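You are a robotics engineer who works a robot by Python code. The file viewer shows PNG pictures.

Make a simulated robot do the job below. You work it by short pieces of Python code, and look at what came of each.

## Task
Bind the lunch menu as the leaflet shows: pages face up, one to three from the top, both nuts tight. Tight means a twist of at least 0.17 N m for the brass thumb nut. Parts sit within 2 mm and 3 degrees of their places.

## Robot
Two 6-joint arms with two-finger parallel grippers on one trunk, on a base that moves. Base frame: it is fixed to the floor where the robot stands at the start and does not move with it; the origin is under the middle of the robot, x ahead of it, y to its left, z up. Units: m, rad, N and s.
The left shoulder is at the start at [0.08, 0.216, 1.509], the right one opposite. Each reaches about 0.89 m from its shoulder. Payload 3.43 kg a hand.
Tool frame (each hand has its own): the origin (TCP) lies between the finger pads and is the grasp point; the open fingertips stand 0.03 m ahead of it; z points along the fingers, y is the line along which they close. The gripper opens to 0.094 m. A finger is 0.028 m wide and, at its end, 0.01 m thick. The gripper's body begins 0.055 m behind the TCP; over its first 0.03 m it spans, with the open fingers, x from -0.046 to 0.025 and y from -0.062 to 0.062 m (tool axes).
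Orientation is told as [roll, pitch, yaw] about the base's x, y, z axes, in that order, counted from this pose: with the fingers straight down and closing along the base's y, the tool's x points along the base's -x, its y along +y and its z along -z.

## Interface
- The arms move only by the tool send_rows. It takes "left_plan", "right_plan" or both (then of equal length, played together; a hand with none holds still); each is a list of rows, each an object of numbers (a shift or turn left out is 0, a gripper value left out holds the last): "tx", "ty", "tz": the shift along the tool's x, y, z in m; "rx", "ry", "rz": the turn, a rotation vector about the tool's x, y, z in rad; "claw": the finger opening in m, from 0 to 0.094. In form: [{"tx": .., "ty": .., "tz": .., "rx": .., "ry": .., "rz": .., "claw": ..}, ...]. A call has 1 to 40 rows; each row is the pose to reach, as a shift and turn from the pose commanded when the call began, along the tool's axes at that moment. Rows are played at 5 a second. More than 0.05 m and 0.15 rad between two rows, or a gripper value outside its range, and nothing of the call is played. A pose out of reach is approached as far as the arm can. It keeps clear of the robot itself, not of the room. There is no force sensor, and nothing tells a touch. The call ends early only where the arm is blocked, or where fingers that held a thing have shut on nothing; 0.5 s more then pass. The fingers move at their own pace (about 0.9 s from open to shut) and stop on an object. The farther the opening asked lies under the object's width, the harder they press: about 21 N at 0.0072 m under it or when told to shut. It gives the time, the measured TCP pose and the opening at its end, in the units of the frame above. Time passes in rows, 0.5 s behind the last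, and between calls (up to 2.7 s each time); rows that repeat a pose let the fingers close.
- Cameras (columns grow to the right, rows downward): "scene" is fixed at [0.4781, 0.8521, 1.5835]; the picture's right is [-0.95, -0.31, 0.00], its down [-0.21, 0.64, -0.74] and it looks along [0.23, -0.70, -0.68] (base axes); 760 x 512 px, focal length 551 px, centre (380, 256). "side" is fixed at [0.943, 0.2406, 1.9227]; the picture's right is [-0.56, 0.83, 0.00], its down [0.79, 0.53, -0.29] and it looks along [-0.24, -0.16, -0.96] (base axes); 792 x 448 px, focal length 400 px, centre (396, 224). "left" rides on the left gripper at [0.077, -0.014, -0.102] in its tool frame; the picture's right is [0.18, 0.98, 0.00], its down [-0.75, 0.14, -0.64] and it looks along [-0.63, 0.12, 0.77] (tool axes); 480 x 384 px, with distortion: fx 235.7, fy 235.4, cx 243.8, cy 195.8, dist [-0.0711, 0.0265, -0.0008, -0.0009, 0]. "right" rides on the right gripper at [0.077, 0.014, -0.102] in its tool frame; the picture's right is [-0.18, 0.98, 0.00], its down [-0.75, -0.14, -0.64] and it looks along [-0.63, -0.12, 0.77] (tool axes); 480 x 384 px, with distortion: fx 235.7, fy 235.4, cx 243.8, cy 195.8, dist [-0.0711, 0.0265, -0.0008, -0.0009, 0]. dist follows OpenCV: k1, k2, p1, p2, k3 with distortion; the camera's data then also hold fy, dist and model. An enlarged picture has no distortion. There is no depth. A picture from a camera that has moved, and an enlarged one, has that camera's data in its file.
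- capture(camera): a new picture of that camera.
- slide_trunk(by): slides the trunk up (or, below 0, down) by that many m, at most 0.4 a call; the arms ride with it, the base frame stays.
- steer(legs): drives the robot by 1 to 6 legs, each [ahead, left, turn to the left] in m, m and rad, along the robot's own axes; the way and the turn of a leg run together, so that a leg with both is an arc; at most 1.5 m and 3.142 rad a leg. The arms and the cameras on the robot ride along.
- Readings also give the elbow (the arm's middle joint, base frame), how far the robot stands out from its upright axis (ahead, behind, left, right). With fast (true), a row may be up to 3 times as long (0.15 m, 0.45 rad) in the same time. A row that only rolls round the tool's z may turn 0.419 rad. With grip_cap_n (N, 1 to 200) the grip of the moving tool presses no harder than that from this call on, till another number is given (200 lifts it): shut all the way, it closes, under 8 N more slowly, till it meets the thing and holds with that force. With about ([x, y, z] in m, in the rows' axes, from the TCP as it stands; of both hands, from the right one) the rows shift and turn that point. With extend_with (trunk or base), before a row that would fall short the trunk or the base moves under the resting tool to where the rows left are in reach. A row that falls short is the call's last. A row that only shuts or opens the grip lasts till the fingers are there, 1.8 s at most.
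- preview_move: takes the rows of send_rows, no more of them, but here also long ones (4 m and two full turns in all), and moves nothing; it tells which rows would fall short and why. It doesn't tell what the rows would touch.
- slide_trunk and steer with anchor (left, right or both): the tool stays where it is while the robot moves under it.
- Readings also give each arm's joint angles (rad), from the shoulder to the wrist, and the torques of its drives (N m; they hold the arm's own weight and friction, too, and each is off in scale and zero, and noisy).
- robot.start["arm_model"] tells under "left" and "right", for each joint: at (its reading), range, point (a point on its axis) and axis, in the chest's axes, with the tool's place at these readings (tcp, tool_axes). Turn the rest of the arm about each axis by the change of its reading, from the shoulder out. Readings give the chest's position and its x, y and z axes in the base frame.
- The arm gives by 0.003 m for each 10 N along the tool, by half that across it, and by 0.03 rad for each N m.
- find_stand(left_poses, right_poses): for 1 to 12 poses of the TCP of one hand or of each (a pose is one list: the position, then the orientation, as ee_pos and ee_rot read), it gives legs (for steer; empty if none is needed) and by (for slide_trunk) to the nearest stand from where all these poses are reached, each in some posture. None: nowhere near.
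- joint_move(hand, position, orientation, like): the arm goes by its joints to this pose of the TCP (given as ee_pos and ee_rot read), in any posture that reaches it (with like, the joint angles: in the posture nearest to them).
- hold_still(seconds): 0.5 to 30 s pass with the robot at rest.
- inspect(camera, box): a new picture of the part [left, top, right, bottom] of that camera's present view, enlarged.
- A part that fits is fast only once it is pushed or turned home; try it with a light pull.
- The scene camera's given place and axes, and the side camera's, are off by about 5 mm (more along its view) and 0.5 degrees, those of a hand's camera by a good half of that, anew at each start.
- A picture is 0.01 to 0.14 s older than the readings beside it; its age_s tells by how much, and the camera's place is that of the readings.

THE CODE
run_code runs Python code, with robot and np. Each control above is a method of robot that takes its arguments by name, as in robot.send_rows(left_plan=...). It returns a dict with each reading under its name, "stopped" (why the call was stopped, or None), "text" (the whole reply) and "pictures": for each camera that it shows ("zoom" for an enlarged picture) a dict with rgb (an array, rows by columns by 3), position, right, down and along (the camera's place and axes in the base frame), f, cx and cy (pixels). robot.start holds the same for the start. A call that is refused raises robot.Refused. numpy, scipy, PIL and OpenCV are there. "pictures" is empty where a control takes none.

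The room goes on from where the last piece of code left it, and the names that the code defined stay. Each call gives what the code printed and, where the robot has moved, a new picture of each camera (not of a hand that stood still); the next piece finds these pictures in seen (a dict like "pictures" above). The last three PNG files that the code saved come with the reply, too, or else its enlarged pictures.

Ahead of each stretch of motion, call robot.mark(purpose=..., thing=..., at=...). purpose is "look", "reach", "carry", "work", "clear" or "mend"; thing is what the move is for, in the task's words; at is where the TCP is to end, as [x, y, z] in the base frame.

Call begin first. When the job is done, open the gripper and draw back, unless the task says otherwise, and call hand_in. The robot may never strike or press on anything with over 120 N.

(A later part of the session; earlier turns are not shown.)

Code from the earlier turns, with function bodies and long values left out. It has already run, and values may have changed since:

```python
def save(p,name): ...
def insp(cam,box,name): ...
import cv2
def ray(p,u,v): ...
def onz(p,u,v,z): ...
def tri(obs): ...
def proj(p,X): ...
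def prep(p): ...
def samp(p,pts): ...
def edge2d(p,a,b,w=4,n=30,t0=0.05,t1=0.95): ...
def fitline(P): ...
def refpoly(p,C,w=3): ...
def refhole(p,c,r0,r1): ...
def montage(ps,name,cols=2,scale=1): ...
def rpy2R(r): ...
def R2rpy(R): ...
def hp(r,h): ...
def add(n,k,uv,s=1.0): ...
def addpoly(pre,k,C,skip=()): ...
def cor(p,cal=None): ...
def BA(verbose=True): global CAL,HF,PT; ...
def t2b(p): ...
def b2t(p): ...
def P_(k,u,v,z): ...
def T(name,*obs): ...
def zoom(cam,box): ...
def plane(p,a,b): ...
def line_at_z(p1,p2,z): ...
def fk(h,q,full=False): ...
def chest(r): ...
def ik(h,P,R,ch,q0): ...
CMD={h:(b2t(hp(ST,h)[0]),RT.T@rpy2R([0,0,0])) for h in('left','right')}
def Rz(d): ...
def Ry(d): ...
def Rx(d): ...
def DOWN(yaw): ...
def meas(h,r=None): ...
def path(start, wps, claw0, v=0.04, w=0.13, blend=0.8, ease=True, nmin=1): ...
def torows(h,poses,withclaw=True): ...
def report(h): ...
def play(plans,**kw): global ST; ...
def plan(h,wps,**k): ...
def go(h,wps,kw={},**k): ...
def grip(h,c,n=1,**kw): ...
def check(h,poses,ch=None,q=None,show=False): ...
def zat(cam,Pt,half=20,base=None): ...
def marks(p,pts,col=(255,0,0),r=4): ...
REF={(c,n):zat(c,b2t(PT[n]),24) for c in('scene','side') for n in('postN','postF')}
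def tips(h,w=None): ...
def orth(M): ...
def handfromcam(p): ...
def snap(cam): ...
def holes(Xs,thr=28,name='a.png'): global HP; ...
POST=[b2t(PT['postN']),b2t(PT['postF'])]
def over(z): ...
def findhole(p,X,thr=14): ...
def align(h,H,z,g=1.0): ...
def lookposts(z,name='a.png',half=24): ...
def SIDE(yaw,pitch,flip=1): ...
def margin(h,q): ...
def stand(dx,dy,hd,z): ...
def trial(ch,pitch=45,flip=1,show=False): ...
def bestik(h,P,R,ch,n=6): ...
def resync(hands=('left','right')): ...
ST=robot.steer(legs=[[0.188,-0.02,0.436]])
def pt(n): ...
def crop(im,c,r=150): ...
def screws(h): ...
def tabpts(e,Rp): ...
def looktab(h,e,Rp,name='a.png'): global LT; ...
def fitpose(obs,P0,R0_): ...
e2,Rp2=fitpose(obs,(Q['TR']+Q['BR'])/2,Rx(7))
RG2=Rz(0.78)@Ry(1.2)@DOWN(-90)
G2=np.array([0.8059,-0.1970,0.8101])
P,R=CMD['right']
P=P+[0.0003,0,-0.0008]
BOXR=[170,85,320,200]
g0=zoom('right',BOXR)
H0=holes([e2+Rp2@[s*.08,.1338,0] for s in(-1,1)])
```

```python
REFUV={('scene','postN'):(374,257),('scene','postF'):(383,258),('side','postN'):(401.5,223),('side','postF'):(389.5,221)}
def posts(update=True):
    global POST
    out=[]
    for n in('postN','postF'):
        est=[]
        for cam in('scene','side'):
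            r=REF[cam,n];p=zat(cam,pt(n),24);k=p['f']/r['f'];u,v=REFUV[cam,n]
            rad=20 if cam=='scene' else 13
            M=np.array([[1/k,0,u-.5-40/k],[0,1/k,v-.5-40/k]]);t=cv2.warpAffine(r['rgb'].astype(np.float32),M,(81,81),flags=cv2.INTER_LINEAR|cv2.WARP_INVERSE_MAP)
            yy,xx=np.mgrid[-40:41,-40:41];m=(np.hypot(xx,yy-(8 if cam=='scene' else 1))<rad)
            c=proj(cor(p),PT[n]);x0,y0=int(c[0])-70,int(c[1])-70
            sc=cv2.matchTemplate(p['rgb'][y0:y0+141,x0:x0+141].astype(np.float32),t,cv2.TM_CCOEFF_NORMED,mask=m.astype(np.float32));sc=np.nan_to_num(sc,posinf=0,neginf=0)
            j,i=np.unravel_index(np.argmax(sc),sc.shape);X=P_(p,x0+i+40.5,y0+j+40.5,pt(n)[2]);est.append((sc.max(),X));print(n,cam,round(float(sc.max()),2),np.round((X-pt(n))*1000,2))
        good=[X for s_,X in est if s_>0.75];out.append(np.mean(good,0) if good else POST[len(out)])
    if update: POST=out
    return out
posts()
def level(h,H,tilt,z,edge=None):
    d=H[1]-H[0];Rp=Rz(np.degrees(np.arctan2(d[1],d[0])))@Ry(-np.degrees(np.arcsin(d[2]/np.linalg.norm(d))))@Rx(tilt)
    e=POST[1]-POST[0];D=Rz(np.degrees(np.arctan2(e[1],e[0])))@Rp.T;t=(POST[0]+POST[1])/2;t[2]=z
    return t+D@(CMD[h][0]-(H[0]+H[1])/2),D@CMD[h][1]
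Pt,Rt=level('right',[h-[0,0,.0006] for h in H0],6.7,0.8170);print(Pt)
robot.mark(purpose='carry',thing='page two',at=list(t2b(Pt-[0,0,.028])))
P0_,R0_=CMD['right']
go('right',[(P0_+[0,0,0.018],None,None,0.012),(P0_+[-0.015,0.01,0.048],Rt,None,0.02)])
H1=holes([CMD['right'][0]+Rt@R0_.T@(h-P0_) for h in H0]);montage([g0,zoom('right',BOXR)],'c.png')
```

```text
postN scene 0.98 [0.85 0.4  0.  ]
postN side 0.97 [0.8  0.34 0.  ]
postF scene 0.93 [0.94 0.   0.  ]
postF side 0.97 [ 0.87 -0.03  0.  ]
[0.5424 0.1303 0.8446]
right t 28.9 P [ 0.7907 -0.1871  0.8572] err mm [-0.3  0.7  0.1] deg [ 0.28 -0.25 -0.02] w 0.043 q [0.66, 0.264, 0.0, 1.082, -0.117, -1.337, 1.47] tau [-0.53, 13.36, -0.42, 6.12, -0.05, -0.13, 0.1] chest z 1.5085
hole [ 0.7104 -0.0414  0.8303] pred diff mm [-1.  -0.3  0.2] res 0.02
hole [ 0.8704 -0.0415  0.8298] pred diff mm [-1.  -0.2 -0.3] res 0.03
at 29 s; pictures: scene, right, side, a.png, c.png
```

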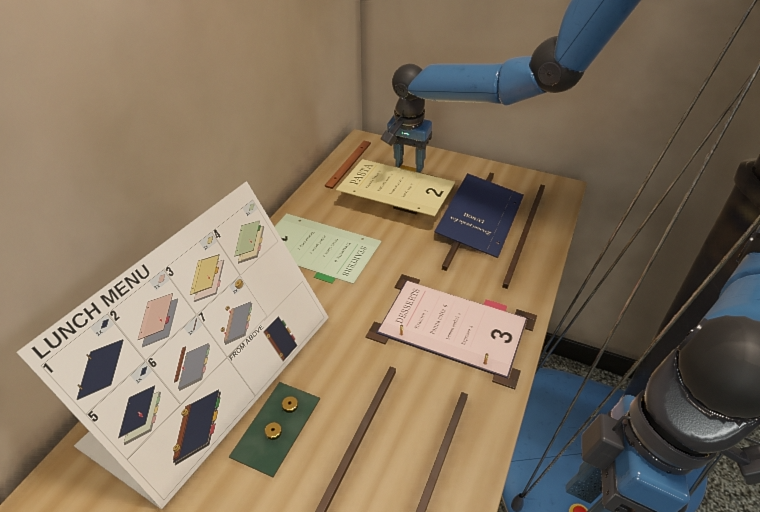

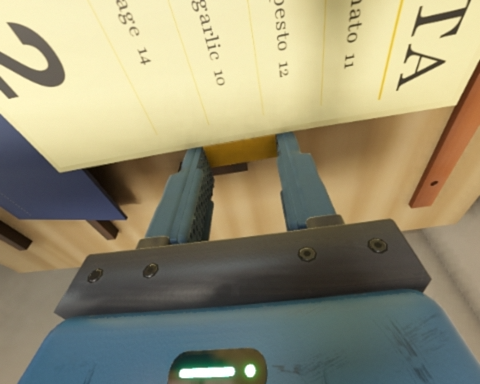

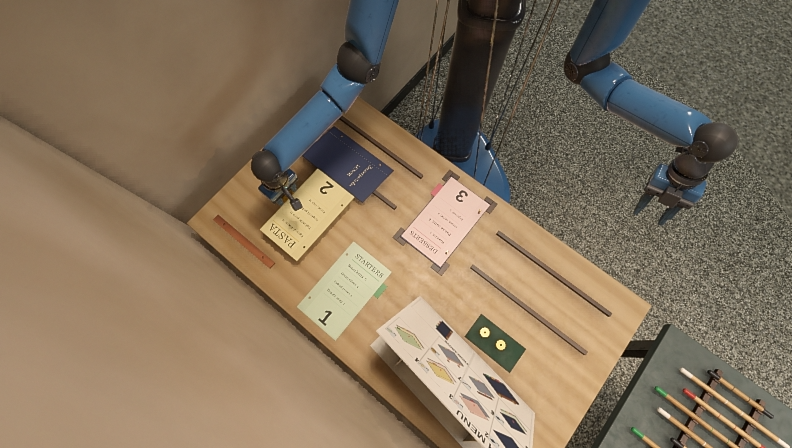

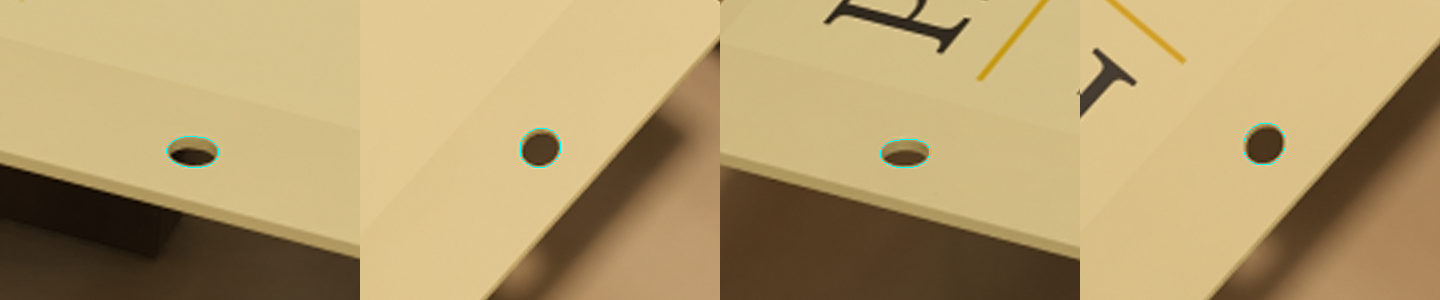

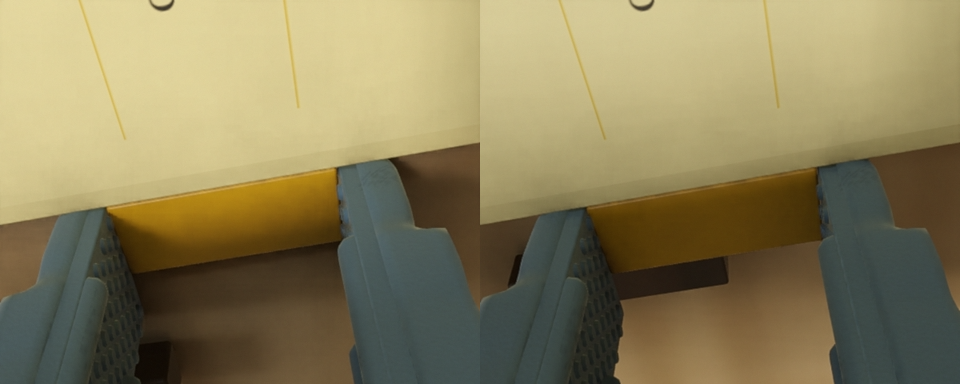

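```python
P,R=level('right',H1,0,0.8152)
pr=plan('right',[(P+[0.008,-0.01,0.010],R,None,0.035),(P+[0,0,0.003],None,None,0.008),(P,None,None,0.003)]);check('right',pr)
play({'right':pr})
H=holes(over(0.8152));align('right',H,0.8152);print(b2t(handfromcam(snap('right'))[0])-CMD['right'][0])
```

```text
16 rows; max err mm 0.0 qmin [-0.43 -0.11  0.    1.1  -0.12 -1.5   1.49] qmax [ 0.64  0.25  0.    1.52 -0.06 -1.35  2.54]
right t 32.3 P [0.5426 0.1333 0.843 ] err mm [-0.7  2.8  0.7] deg [-0.01 -0.12  0.12] w 0.043 q [-0.438, -0.059, 0.0, 1.435, -0.063, -1.473, 2.552] tau [0.37, 7.02, -0.36, 6.48, 0.07, -0.04, 0.01] chest z 1.5085
hole [0.4635 0.2775 0.8146] pred diff mm [ 0.5  0.4 -0.6] res 0.01
hole [0.6235 0.2771 0.814 ] pred diff mm [ 0.7  0.4 -1.2] res 0.0
shift mm [-0.59 -0.4   0.86] yaw 0.03
[-0.0004  0.0016 -0.0003]
at 32 s; pictures: scene, right, side, a.png
```

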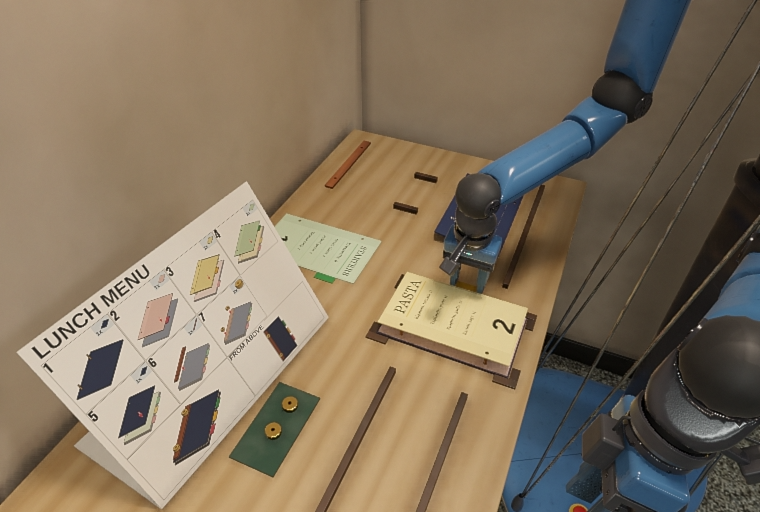

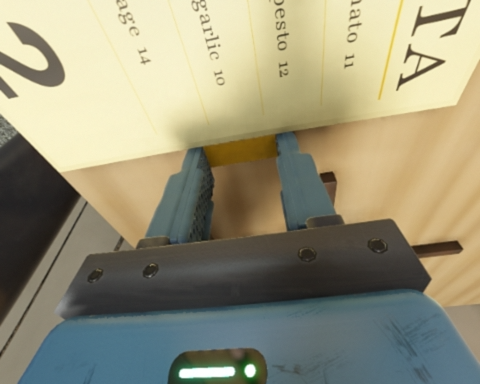

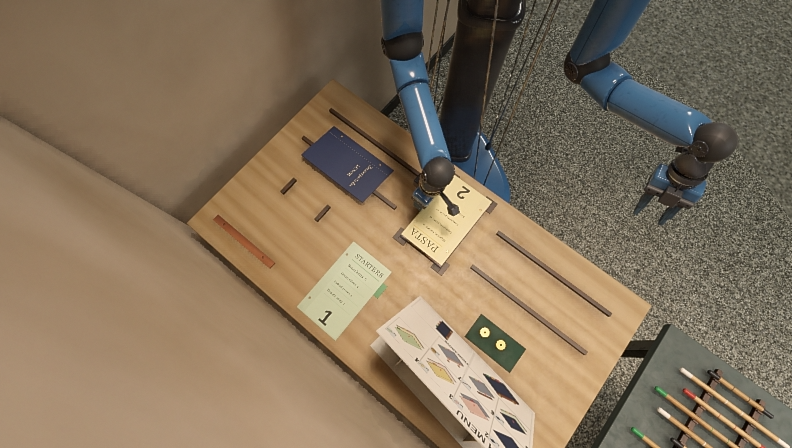

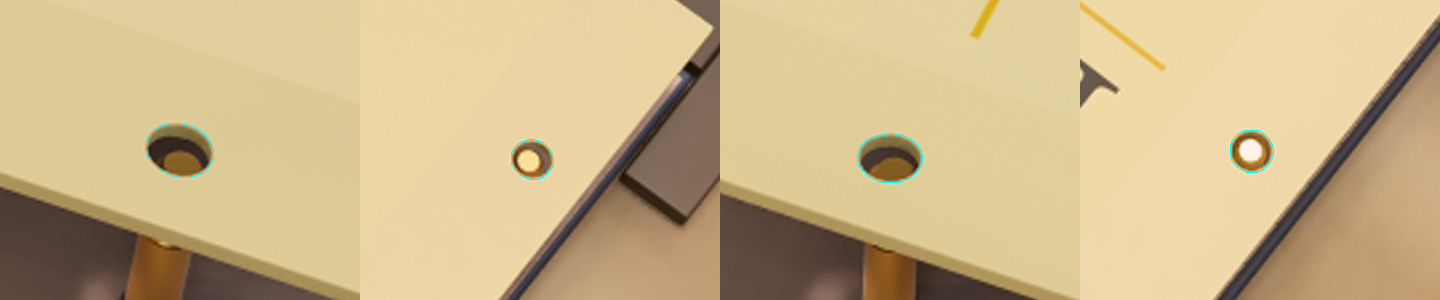

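```python
def slip(a,b):
    A=cv2.cvtColor(a['rgb'],cv2.COLOR_RGB2GRAY).astype(np.float32);B=cv2.cvtColor(b['rgb'],cv2.COLOR_RGB2GRAY).astype(np.float32)
    hpf=lambda x:cv2.GaussianBlur(x,(0,0),1)-cv2.GaussianBlur(x,(0,0),5)
    return cv2.phaseCorrelate(hpf(A)[5:95,90:440],hpf(B)[5:95,90:440],cv2.createHanningWindow((350,90),cv2.CV_32F))
s0=snap('right');P,R=CMD['right'];P=P+[-0.0004,-0.0001,0]
play({'right':[(P-[0,0,d],R,None) for d in(.001,.0025,.0045,.0065)]})
sl=slip(s0,snap('right'));print(sl);lookposts(0.8078)
if np.hypot(*sl[0])<0.6:
    go('right',[(P-[0,0,0.026],None,None,0.006)]);print(slip(s0,snap('right')));lookposts(0.7883,'b.png');save(zat('scene',[0.542,0.21,0.786],95),'c.png')
```

```text
right t 33.5 P [0.5432 0.1316 0.8368] err mm [0.3 1.1 1. ] deg [-0.01 -0.12  0.12] w 0.043 q [-0.438, -0.054, 0.0, 1.408, -0.063, -1.452, 2.552] tau [-1.0, 6.61, -0.33, 6.43, -0.03, -0.04, 0.07] chest z 1.5085
((0.007610380220683055, 0.0028664101476110204), 0.9719401202967137)
right t 35.0 P [0.5427 0.1319 0.8176] err mm [-0.3  1.5  1.3] deg [ 0.11 -0.29  0.09] w 0.043 q [-0.44, -0.037, 0.0, 1.328, -0.066, -1.386, 2.557] tau [-0.98, 5.79, -0.49, 4.62, 0.17, 0.02, 0.11] chest z 1.5086
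((0.015157018981909687, -0.009606507952682364), 0.9723058051827513)
at 35 s; pictures: scene, right, side, a.png, b.png, c.png
```

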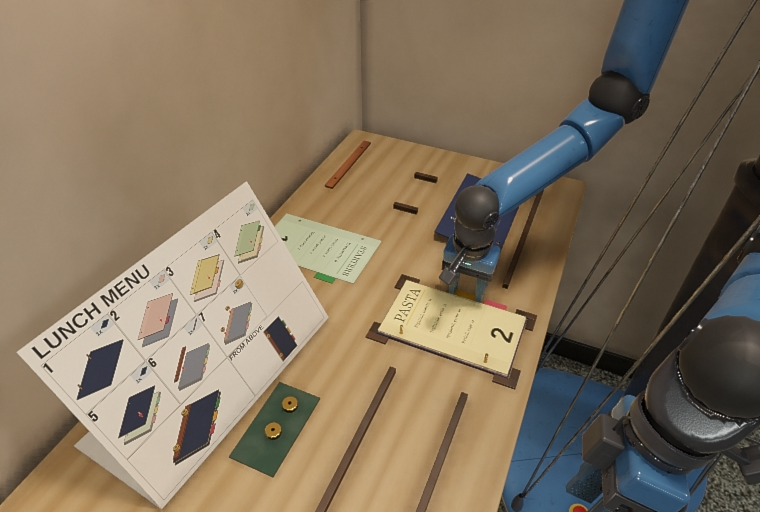

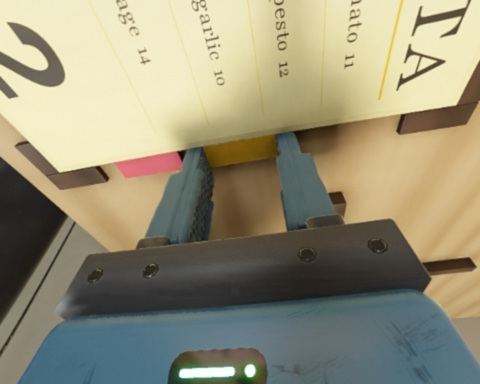

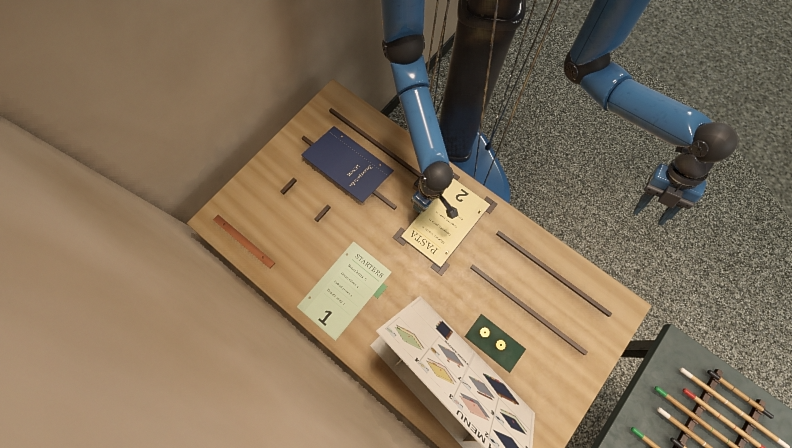

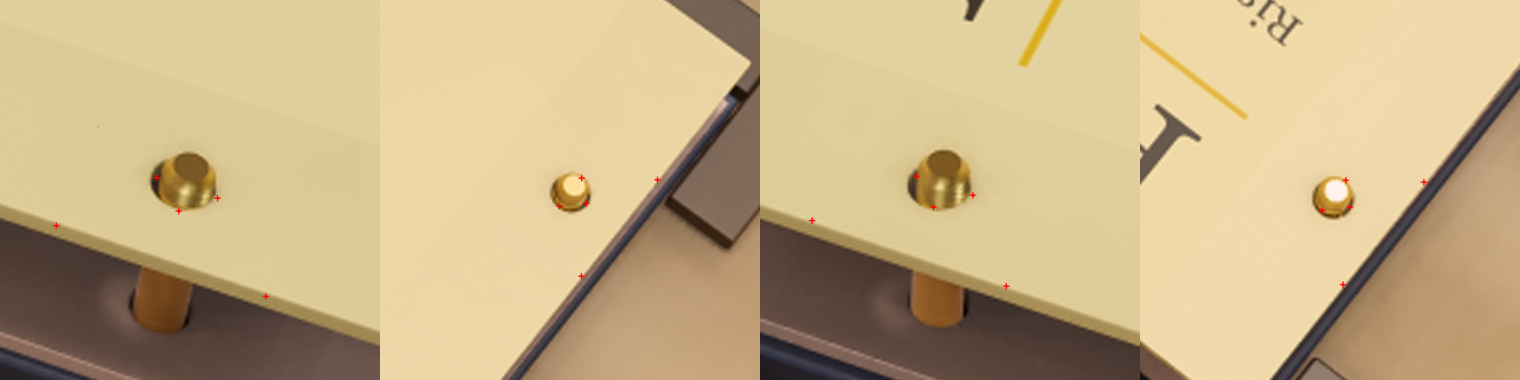

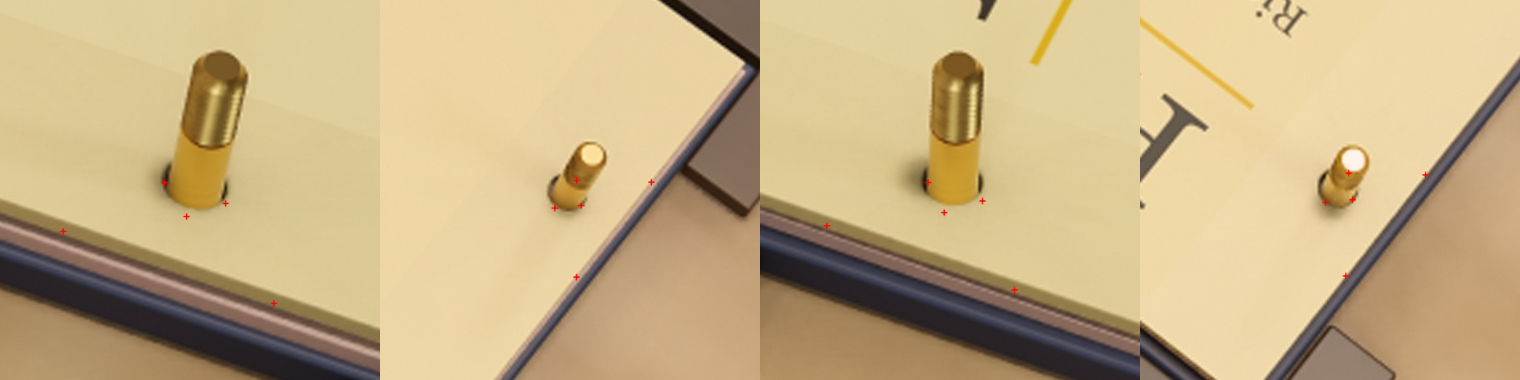

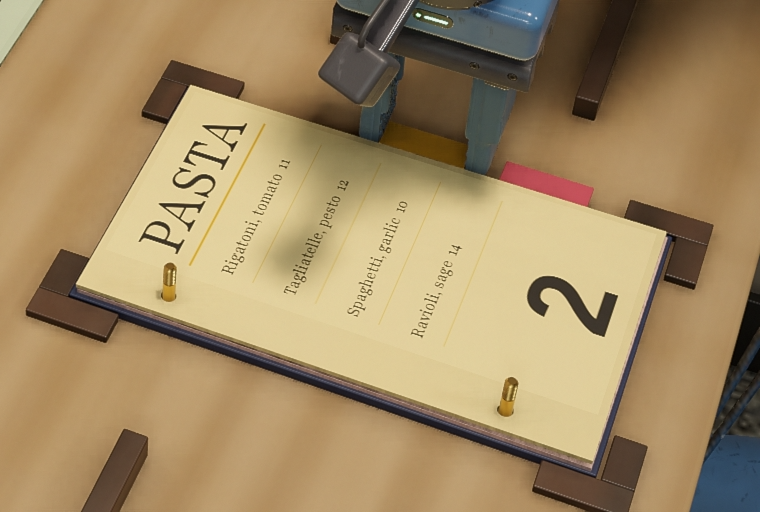

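```python
Rp1=Rz(180.07);e1=(pt('p1hT')+pt('p1hB'))/2+Rp1@[0.060,-0.1338,0];RG1=Rp1@DOWN(-90);G1=np.r_[(e1+Rp1@[0,-0.0155,0])[:2],0.8098];print(e1,G1)
CMD['right']=(CMD['right'][0]+[0,0.0008,0],Ry(-0.2)@CMD['right'][1])
P,R=CMD['right']
robot.mark(purpose='clear',thing='page two',at=list(t2b([0.70,0.15,0.858])))
pr=[(P,R,0.051)]+path((P,R),[(P+[0,-0.002,0.012],None,None,0.01),(P+[0.005,-0.002,0.035],None,None,0.02),([0.70,0.15,0.858],DOWN(10))],0.051);check('right',pr)
play({'right':pr})
robot.mark(purpose='reach',thing='page one',at=list(t2b(G1)))
def trunk(by,anchor=None):
    global ST
    z0=ST['chest position'][2];ST=robot.slide_trunk(by=by,**({'anchor':anchor} if anchor else {}));print('trunk',ST['stopped'],ST['chest position'])
    for h in CMD:
        if anchor not in(h,'both'): CMD[h]=(CMD[h][0]+[0,0,ST['chest position'][2]-z0],CMD[h][1])
        report(h)
trunk(-0.13,'right')
pr=plan('right',[(G1+[0,0,0.035],RG1,0.057),(G1+[0,0,0.008],None,None,0.015)]);check('right',pr+[(G1,RG1)])
```

```text
[0.826  0.1876 0.7807] [0.8259 0.2031 0.8098]
19 rows; max err mm 0.0 qmin [-0.43 -0.06  0.    1.12 -0.07 -1.49  0.47] qmax [-0.12  0.24  0.    1.46  0.   -1.36  2.55]
right t 39.7 P [0.6994 0.1503 0.8569] err mm [-0.6  0.3 -1.1] deg [-0.06  0.34  0.31] w 0.0513 q [-0.122, 0.239, 0.0, 1.119, 0.002, -1.363, 0.471] tau [0.31, 12.69, -0.15, 5.78, 0.11, -0.15, 0.02] chest z 1.5085
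trunk None [0.1869, 0.0208, 1.3776]
left t 42.1 P [0.3018 0.5991 0.9206] err mm [ 1.8 -0.9  1.5] deg [-0.09  0.28  0.07] w 0.0451 q [0.686, -0.073, 0.0, 2.08, 0.152, -1.733, -1.084] tau [0.17, 6.45, 0.47, 4.65, 0.1, 0.12, 0.02] chest z 1.3776
right t 42.1 P [0.6991 0.1499 0.858 ] err mm [-0.9 -0.1  0. ] deg [-0.05  0.28  0.26] w 0.0513 q [-0.124, 0.194, 0.0, 1.597, 0.002, -1.794, 0.475] tau [-0.31, 12.34, -0.24, 6.72, 0.07, -0.13, 0.05] chest z 1.3776
16 rows; max err mm 0.0 qmin [-0.12  0.21  0.    0.68  0.   -1.79 -0.98] qmax [-0.06  0.68  0.    1.58  0.   -1.36  0.43]
at 42 s; pictures: scene, right, left, side
```

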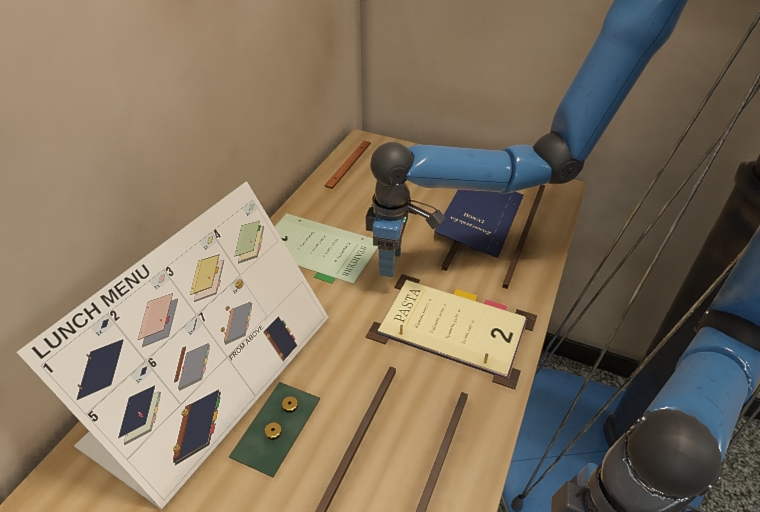

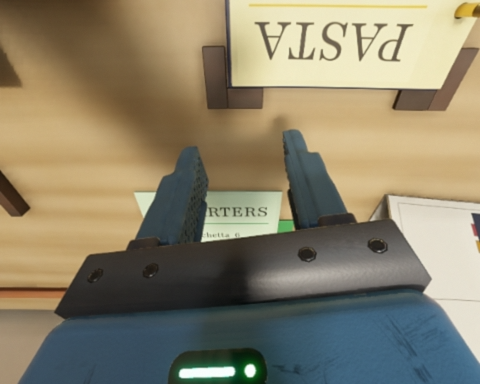

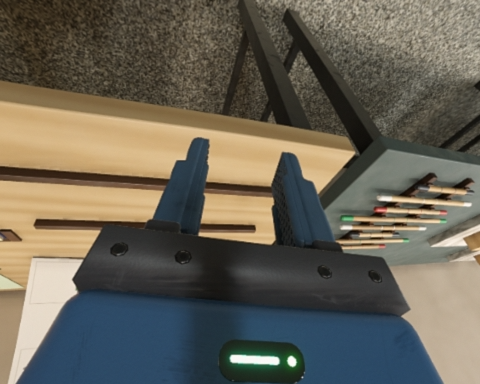

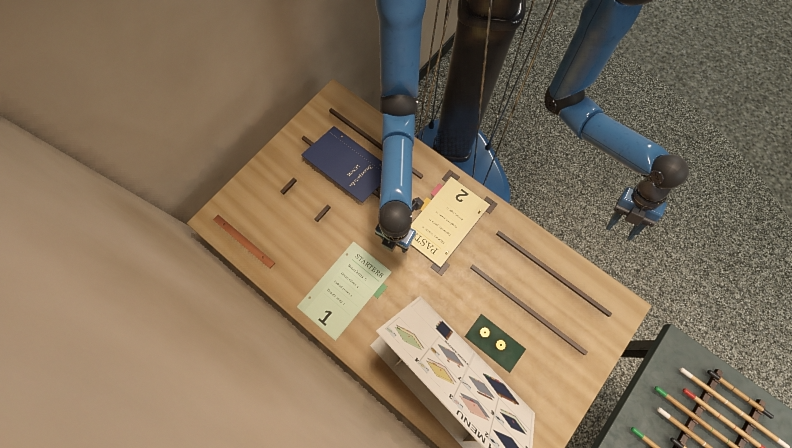

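```python
a=zoom('scene',[225,165,275,200]);b=zoom('side',[355,285,435,345]);montage([a,b],'a.png');lookposts(0.7871,'b.png');posts()
```

```text
postN scene 0.98 [0.98 0.76 0.  ]
postN side 0.97 [1.  0.7 0. ]
postF scene 0.93 [1.04 0.38 0.  ]
postF side 0.98 [1.05 0.32 0.  ]
at 42 s; pictures: a.png, b.png
```

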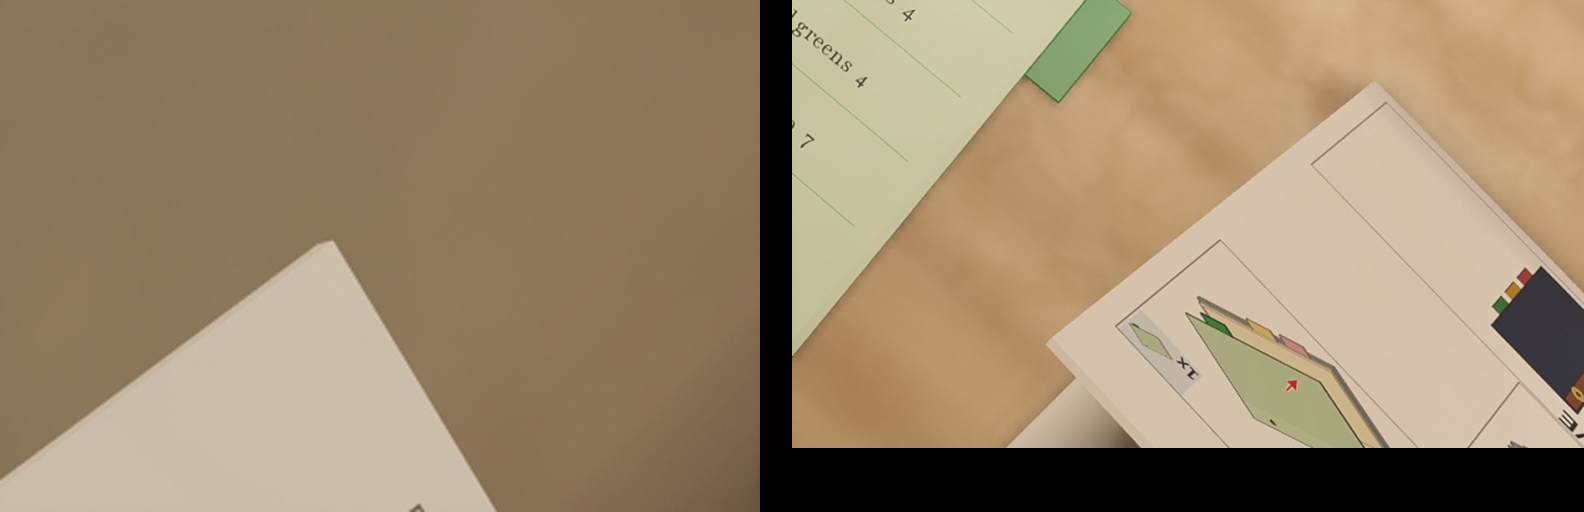

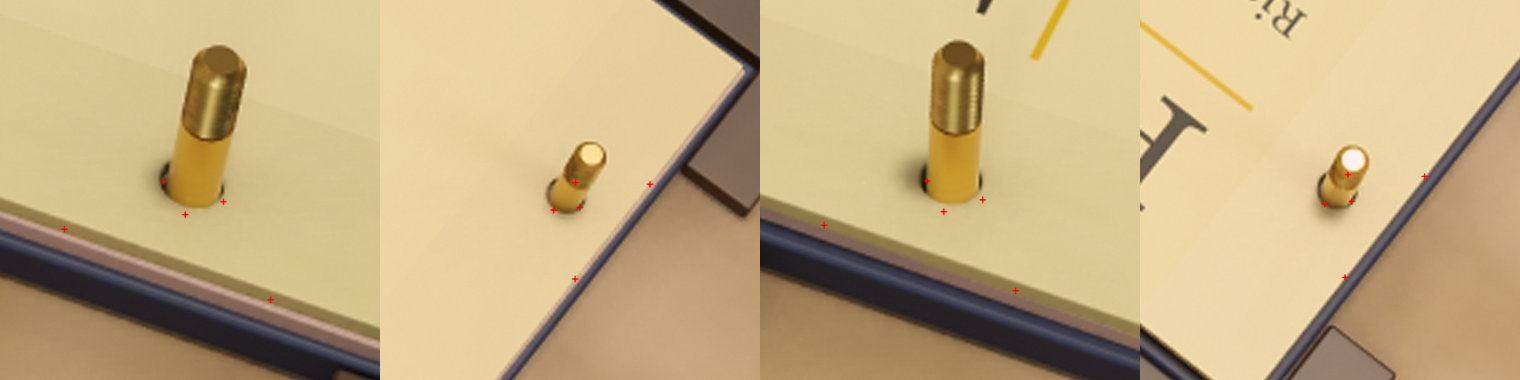

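```python
L_=T('leaf top',(a,333,241),(b,263,338));print('tab',P_(b,340,13,.7807),P_(b,267,102,.7807),P_(b,234,75,.7807))
assert L_[1]>0.268
play({'right':pr})
looktab('right',e1,Rp1)
```

```text
leaf top [0.9146 0.275  1.0442] [0. 0.]
tab [0.8042 0.2047 0.7807] [0.8474 0.2046 0.7807] [0.8475 0.1885 0.7807]
right t 45.4 P [0.8258 0.205  0.8176] err mm [-0.2  1.9 -0.2] deg [-0.29  0.11  0.11] w 0.0571 q [-0.065, 0.667, 0.0, 0.719, -0.003, -1.391, -0.979] tau [0.1, 18.31, -0.46, 6.26, 0.02, -0.18, 0.11] chest z 1.378
hand by cam [0.8255 0.2037 0.8172]
at 45 s; pictures: scene, right, side, a.png
```

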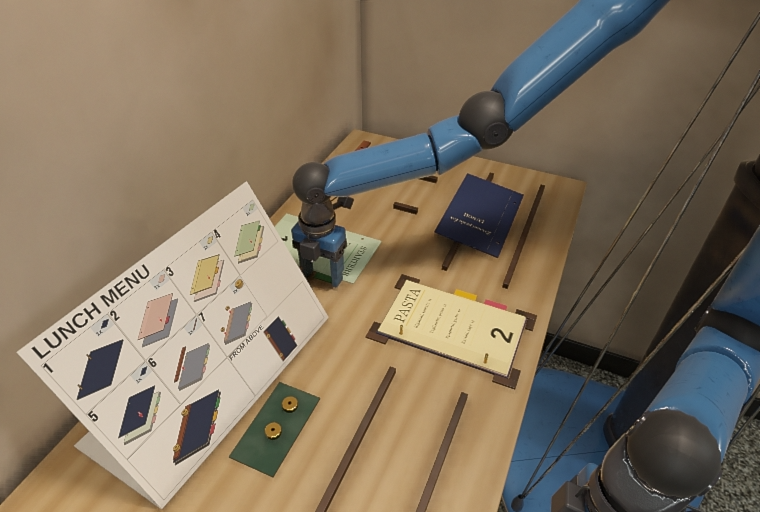

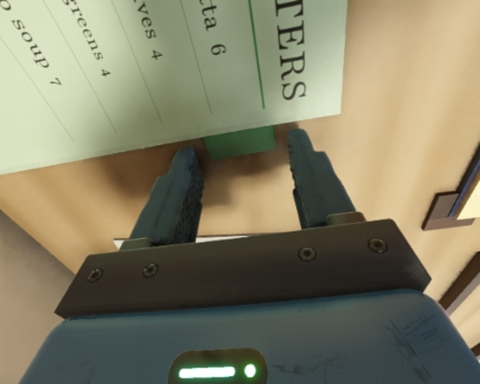

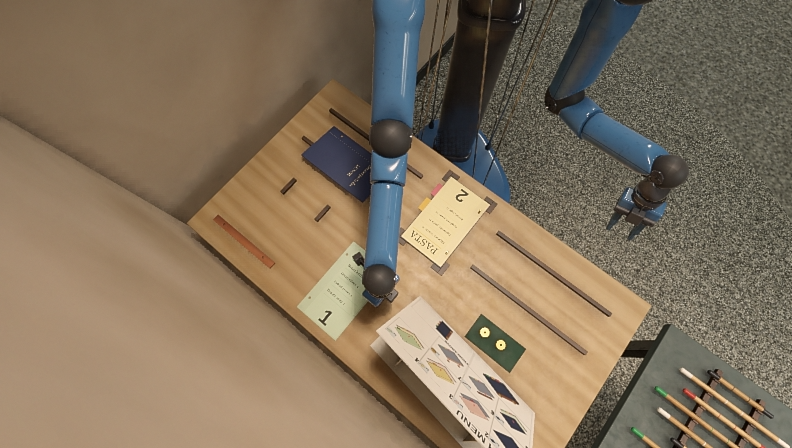

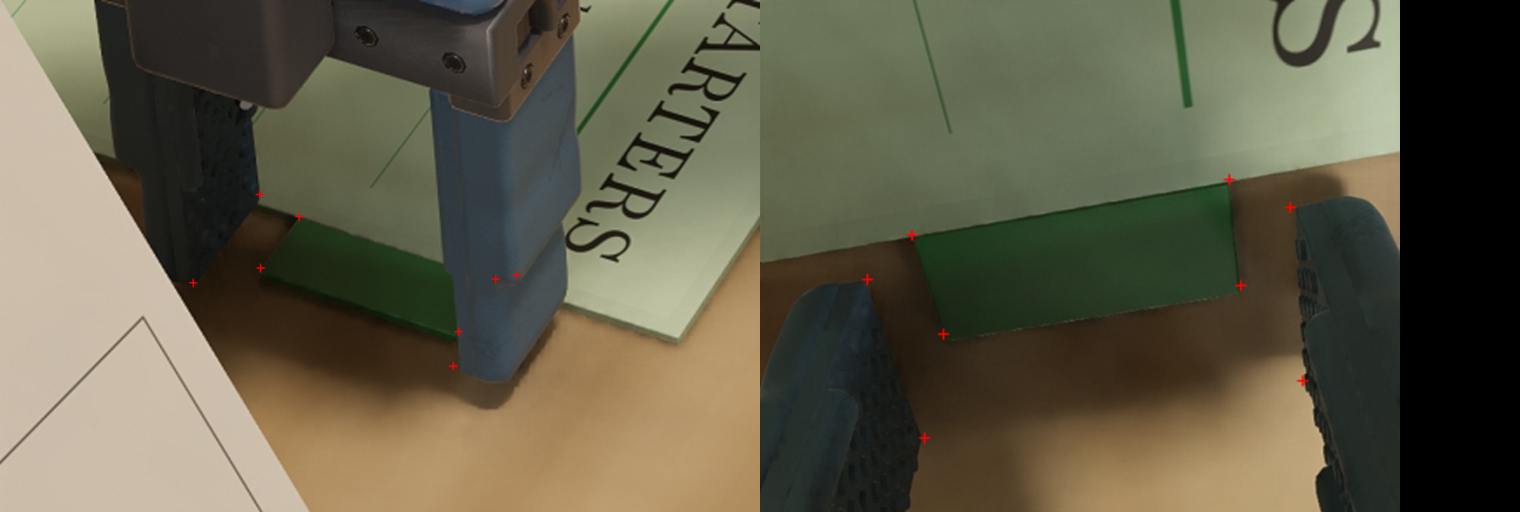

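```python
R=Rx(0.4)@RG1
go('right',[(G1+[0,-0.0006,0.003],R,None,0.004),(G1+[0,-0.0006,-0.0005],None,None,0.003)])
looktab('right',e1,Rp1)
```

```text
right t 46.6 P [0.8262 0.2036 0.8101] err mm [0.3 1.1 0.8] deg [-0.34  0.29 -0.  ] w 0.0571 q [-0.059, 0.679, 0.0, 0.672, 0.003, -1.353, -0.984] tau [-0.63, 17.05, -0.29, 5.49, 0.09, 0.04, 0.07] chest z 1.3799
hand by cam [0.8262 0.2023 0.81  ]
at 47 s; pictures: scene, right, side, a.png
```

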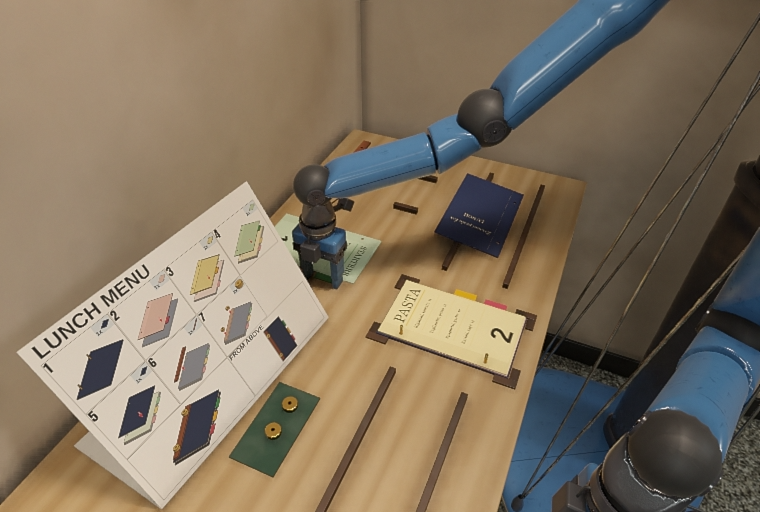

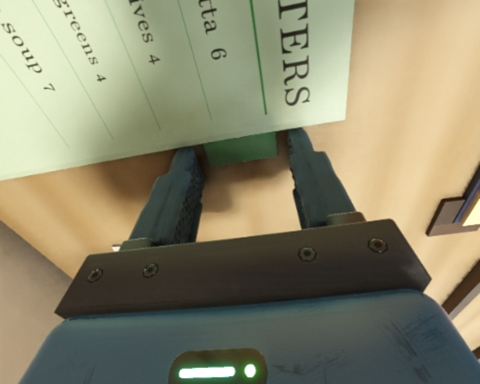

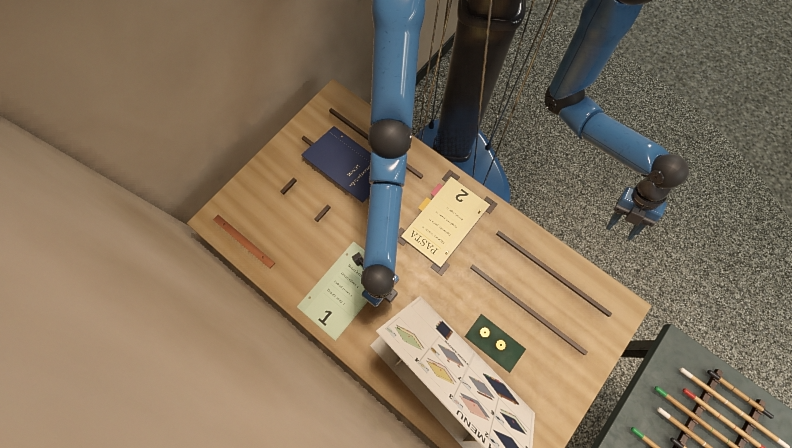

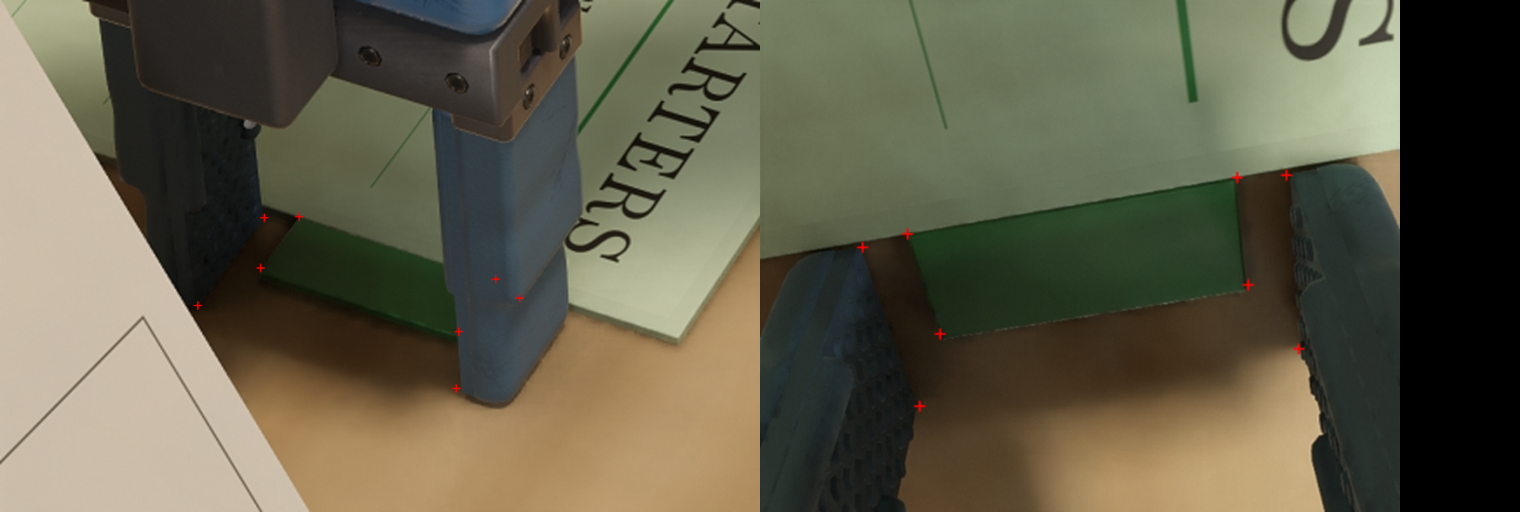

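```python
P,R=CMD['right'];P=P+[0,0,-0.0004];R=Ry(-0.15)@R
play({'right':[(P,R,0.0)]})
s0=snap('right');g0=zoom('right',BOXR)
assert 0.041<ST['right_gripper_width']<0.0455
robot.mark(purpose='carry',thing='page one',at=list(t2b([0.603,0.128,0.818])))
go('right',[(P+[0,0,0.012],None,None,0.006)])
print(slip(s0,snap('right')))
H1=holes([pt('p1hB')+[0,0,.011],pt('p1hT')+[0,0,.011]]);montage([g0,zoom('right',BOXR)],'c.png')
```

```text
right t 47.9 P [0.8261 0.2035 0.8101] err mm [0.2 1.  1.2] deg [-0.06  0.26  0.06] w 0.0432 q [-0.059, 0.67, 0.0, 0.688, 0.005, -1.354, -0.986] tau [-0.4, 17.19, -0.49, 5.57, 0.08, 0.07, 0.04] chest z 1.3798
right t 49.2 P [0.8259 0.2033 0.8203] err mm [-0.   0.8 -0.6] deg [0.06 0.38 0.06] w 0.0432 q [-0.059, 0.651, 0.0, 0.757, 0.007, -1.403, -0.984] tau [-0.29, 19.01, -0.41, 6.58, 0.01, -0.13, 0.03] chest z 1.379
((-0.02132580298899711, 0.019758118589400908), 0.9687685149392964)
hole [0.9404 0.0471 0.8314] pred diff mm [-25.7  -6.9  39.7] res 28.83
hole not found 1
at 49 s; pictures: scene, right, side, a.png, c.png
```

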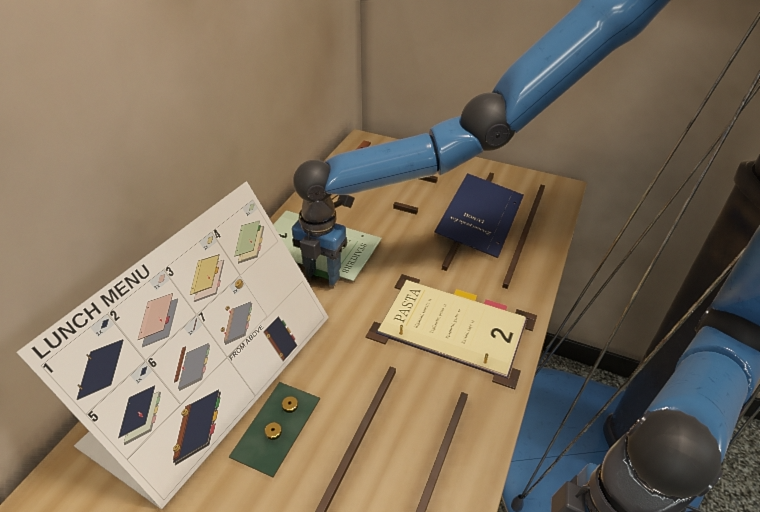

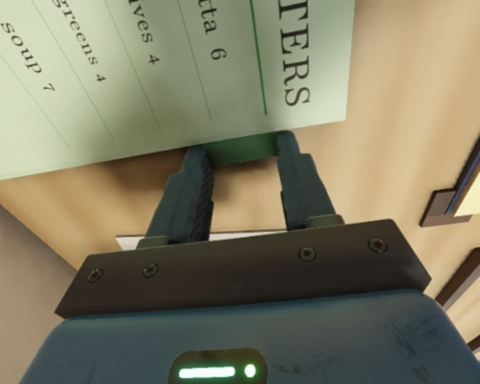

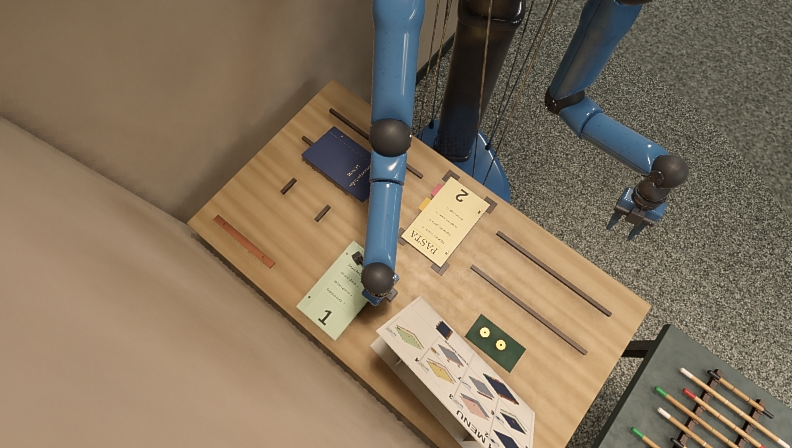

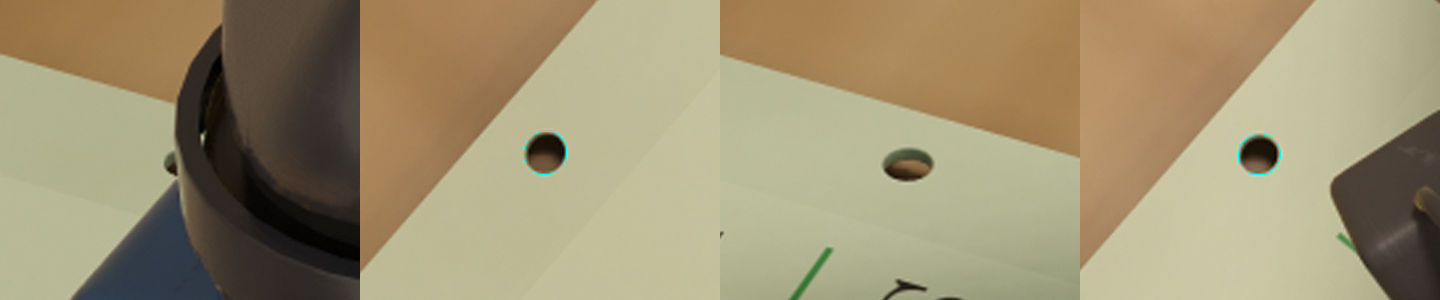

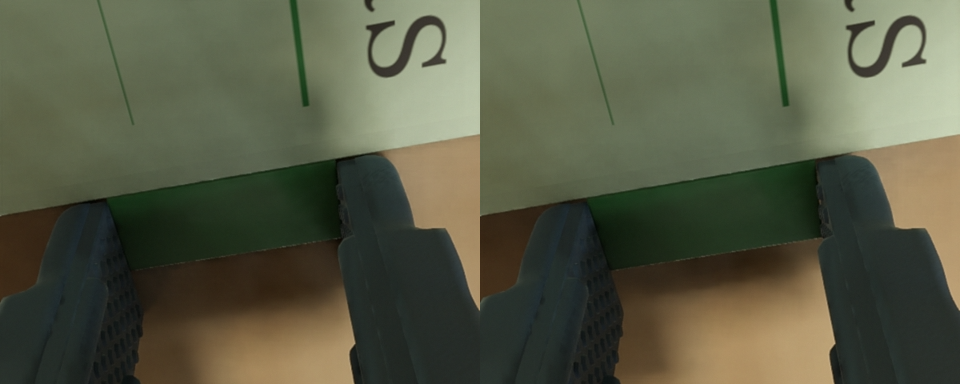

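```python
hT=T('hT',(HP[2],380-180+188,256-150+165),(HP[3],*findhole(HP[3],pt('p1hT')+[0,0,.011],28)[0]));hB=P_(HP[1],*findhole(HP[1],pt('p1hB')+[0,0,.011],28)[0],hT[2]-.0003);print(hB)
P,R=level('right',[hB,hT],0,0.8160);print(P,np.degrees(R2rpy(R)))
P0_,R0_=CMD['right']
pr=plan('right',[(P0_+[-0.004,-0.003,0.028],Rz(-3)@R0_,None,0.012),([0.735,0.165,0.858],DOWN(0),None),(P+[0.004,0,0.011],R,None,0.03),(P+[0,0,0.003],None,None,0.007),(P,None,None,0.003)],w=0.125);check('right',pr)
play({'right':pr});print(slip(s0,snap('right')))
H=holes(over(0.8160),22);align('right',H,0.8160)
```

```text
hT [0.8055 0.0544 0.7901] [0.1 0.1]
[0.9655 0.0543 0.7898]
[0.6026 0.129  0.8468] [ -0.2579  -0.3996 -89.9831]
32 rows; max err mm 0.0 qmin [-0.25 -0.05  0.    0.79 -0.   -1.84 -0.98] qmax [-0.06  0.64  0.    1.86  0.   -1.43  2.35]
right t 56.1 P [0.6004 0.131  0.8467] err mm [-2.2  2.1 -0.1] deg [-0.06  0.09  0.03] w 0.0432 q [-0.251, -0.045, 0.0, 1.845, 0.0, -1.812, 2.351] tau [0.23, 8.18, -0.35, 7.02, 0.12, -0.06, -0.01] chest z 1.379
((0.004046738475267375, 0.03184905055538678), 0.8780564350552029)
hole [0.4614 0.2787 0.8174] pred diff mm [-1.7  1.3  1.4] res 0.08
hole [0.6213 0.2786 0.8162] pred diff mm [-1.7  1.5  0.2] res 0.07
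shift mm [ 1.7 -1.4 -0.8] yaw -0.05
at 56 s; pictures: scene, right, side, a.png
```

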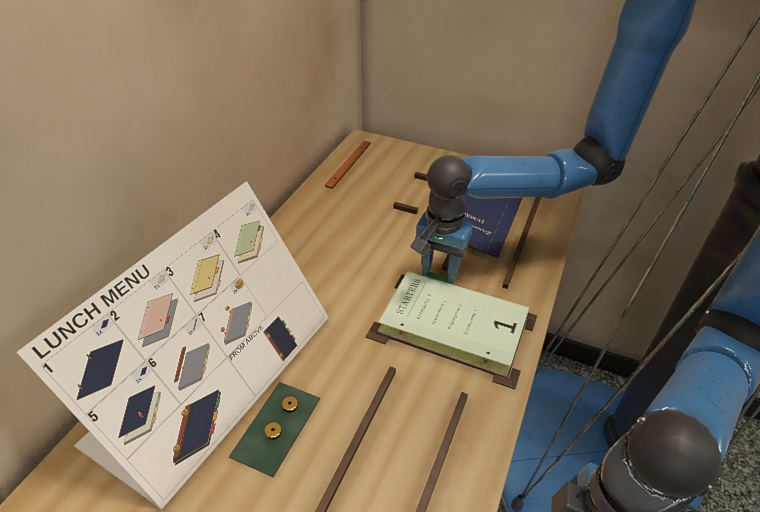

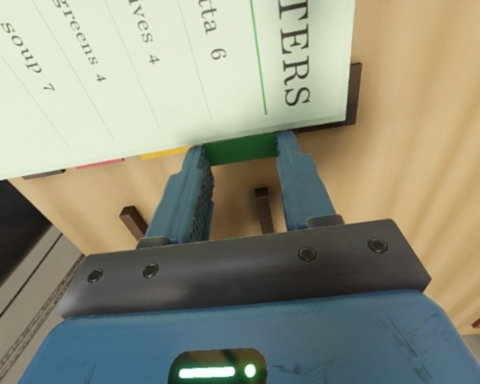

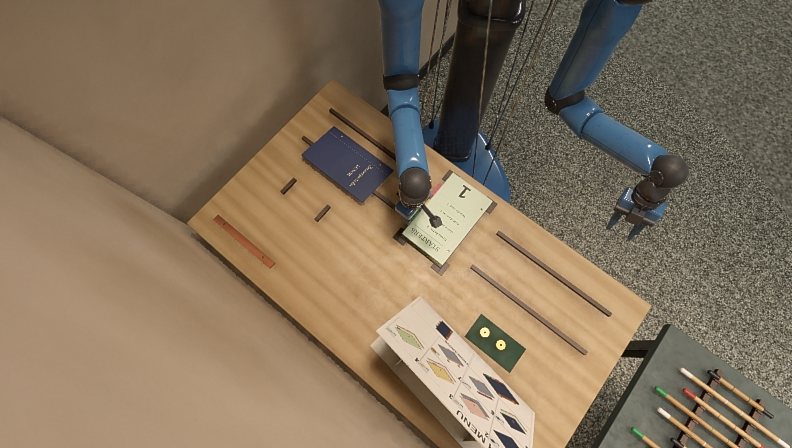

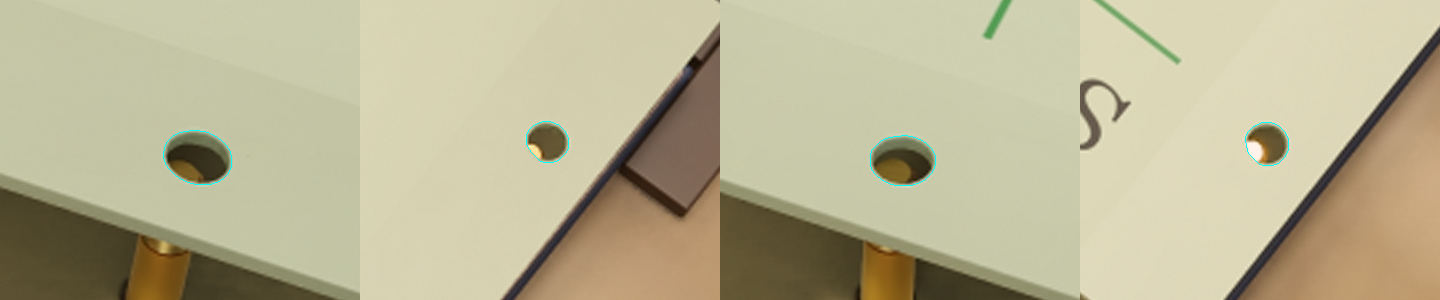

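```python
P,R=level('right',H,0,0.8142);m=(H[0]+H[1])/2;P[:2]-=0.4*((POST[0]+POST[1])/2-m)[:2]
go('right',[(P,R,None,0.003)])
H=holes(over(0.8142),22);align('right',H,0.8142)
```

```text
right t 56.8 P [0.6023 0.1282 0.8445] err mm [-0.9  0.1 -0.1] deg [-0.    0.14  0.03] w 0.0432 q [-0.251, -0.047, 0.0, 1.843, -0.005, -1.799, 2.349] tau [-0.1, 7.91, -0.28, 6.46, 0.07, -0.03, 0.02] chest z 1.379
hole [0.4629 0.278  0.815 ] pred diff mm [-0.2  0.6  0.8] res 0.01
hole [0.6229 0.2779 0.8152] pred diff mm [-0.1  0.8  1. ] res 0.0
shift mm [ 0.16 -0.71 -0.91] yaw -0.05
at 57 s; pictures: scene, side, a.png
```

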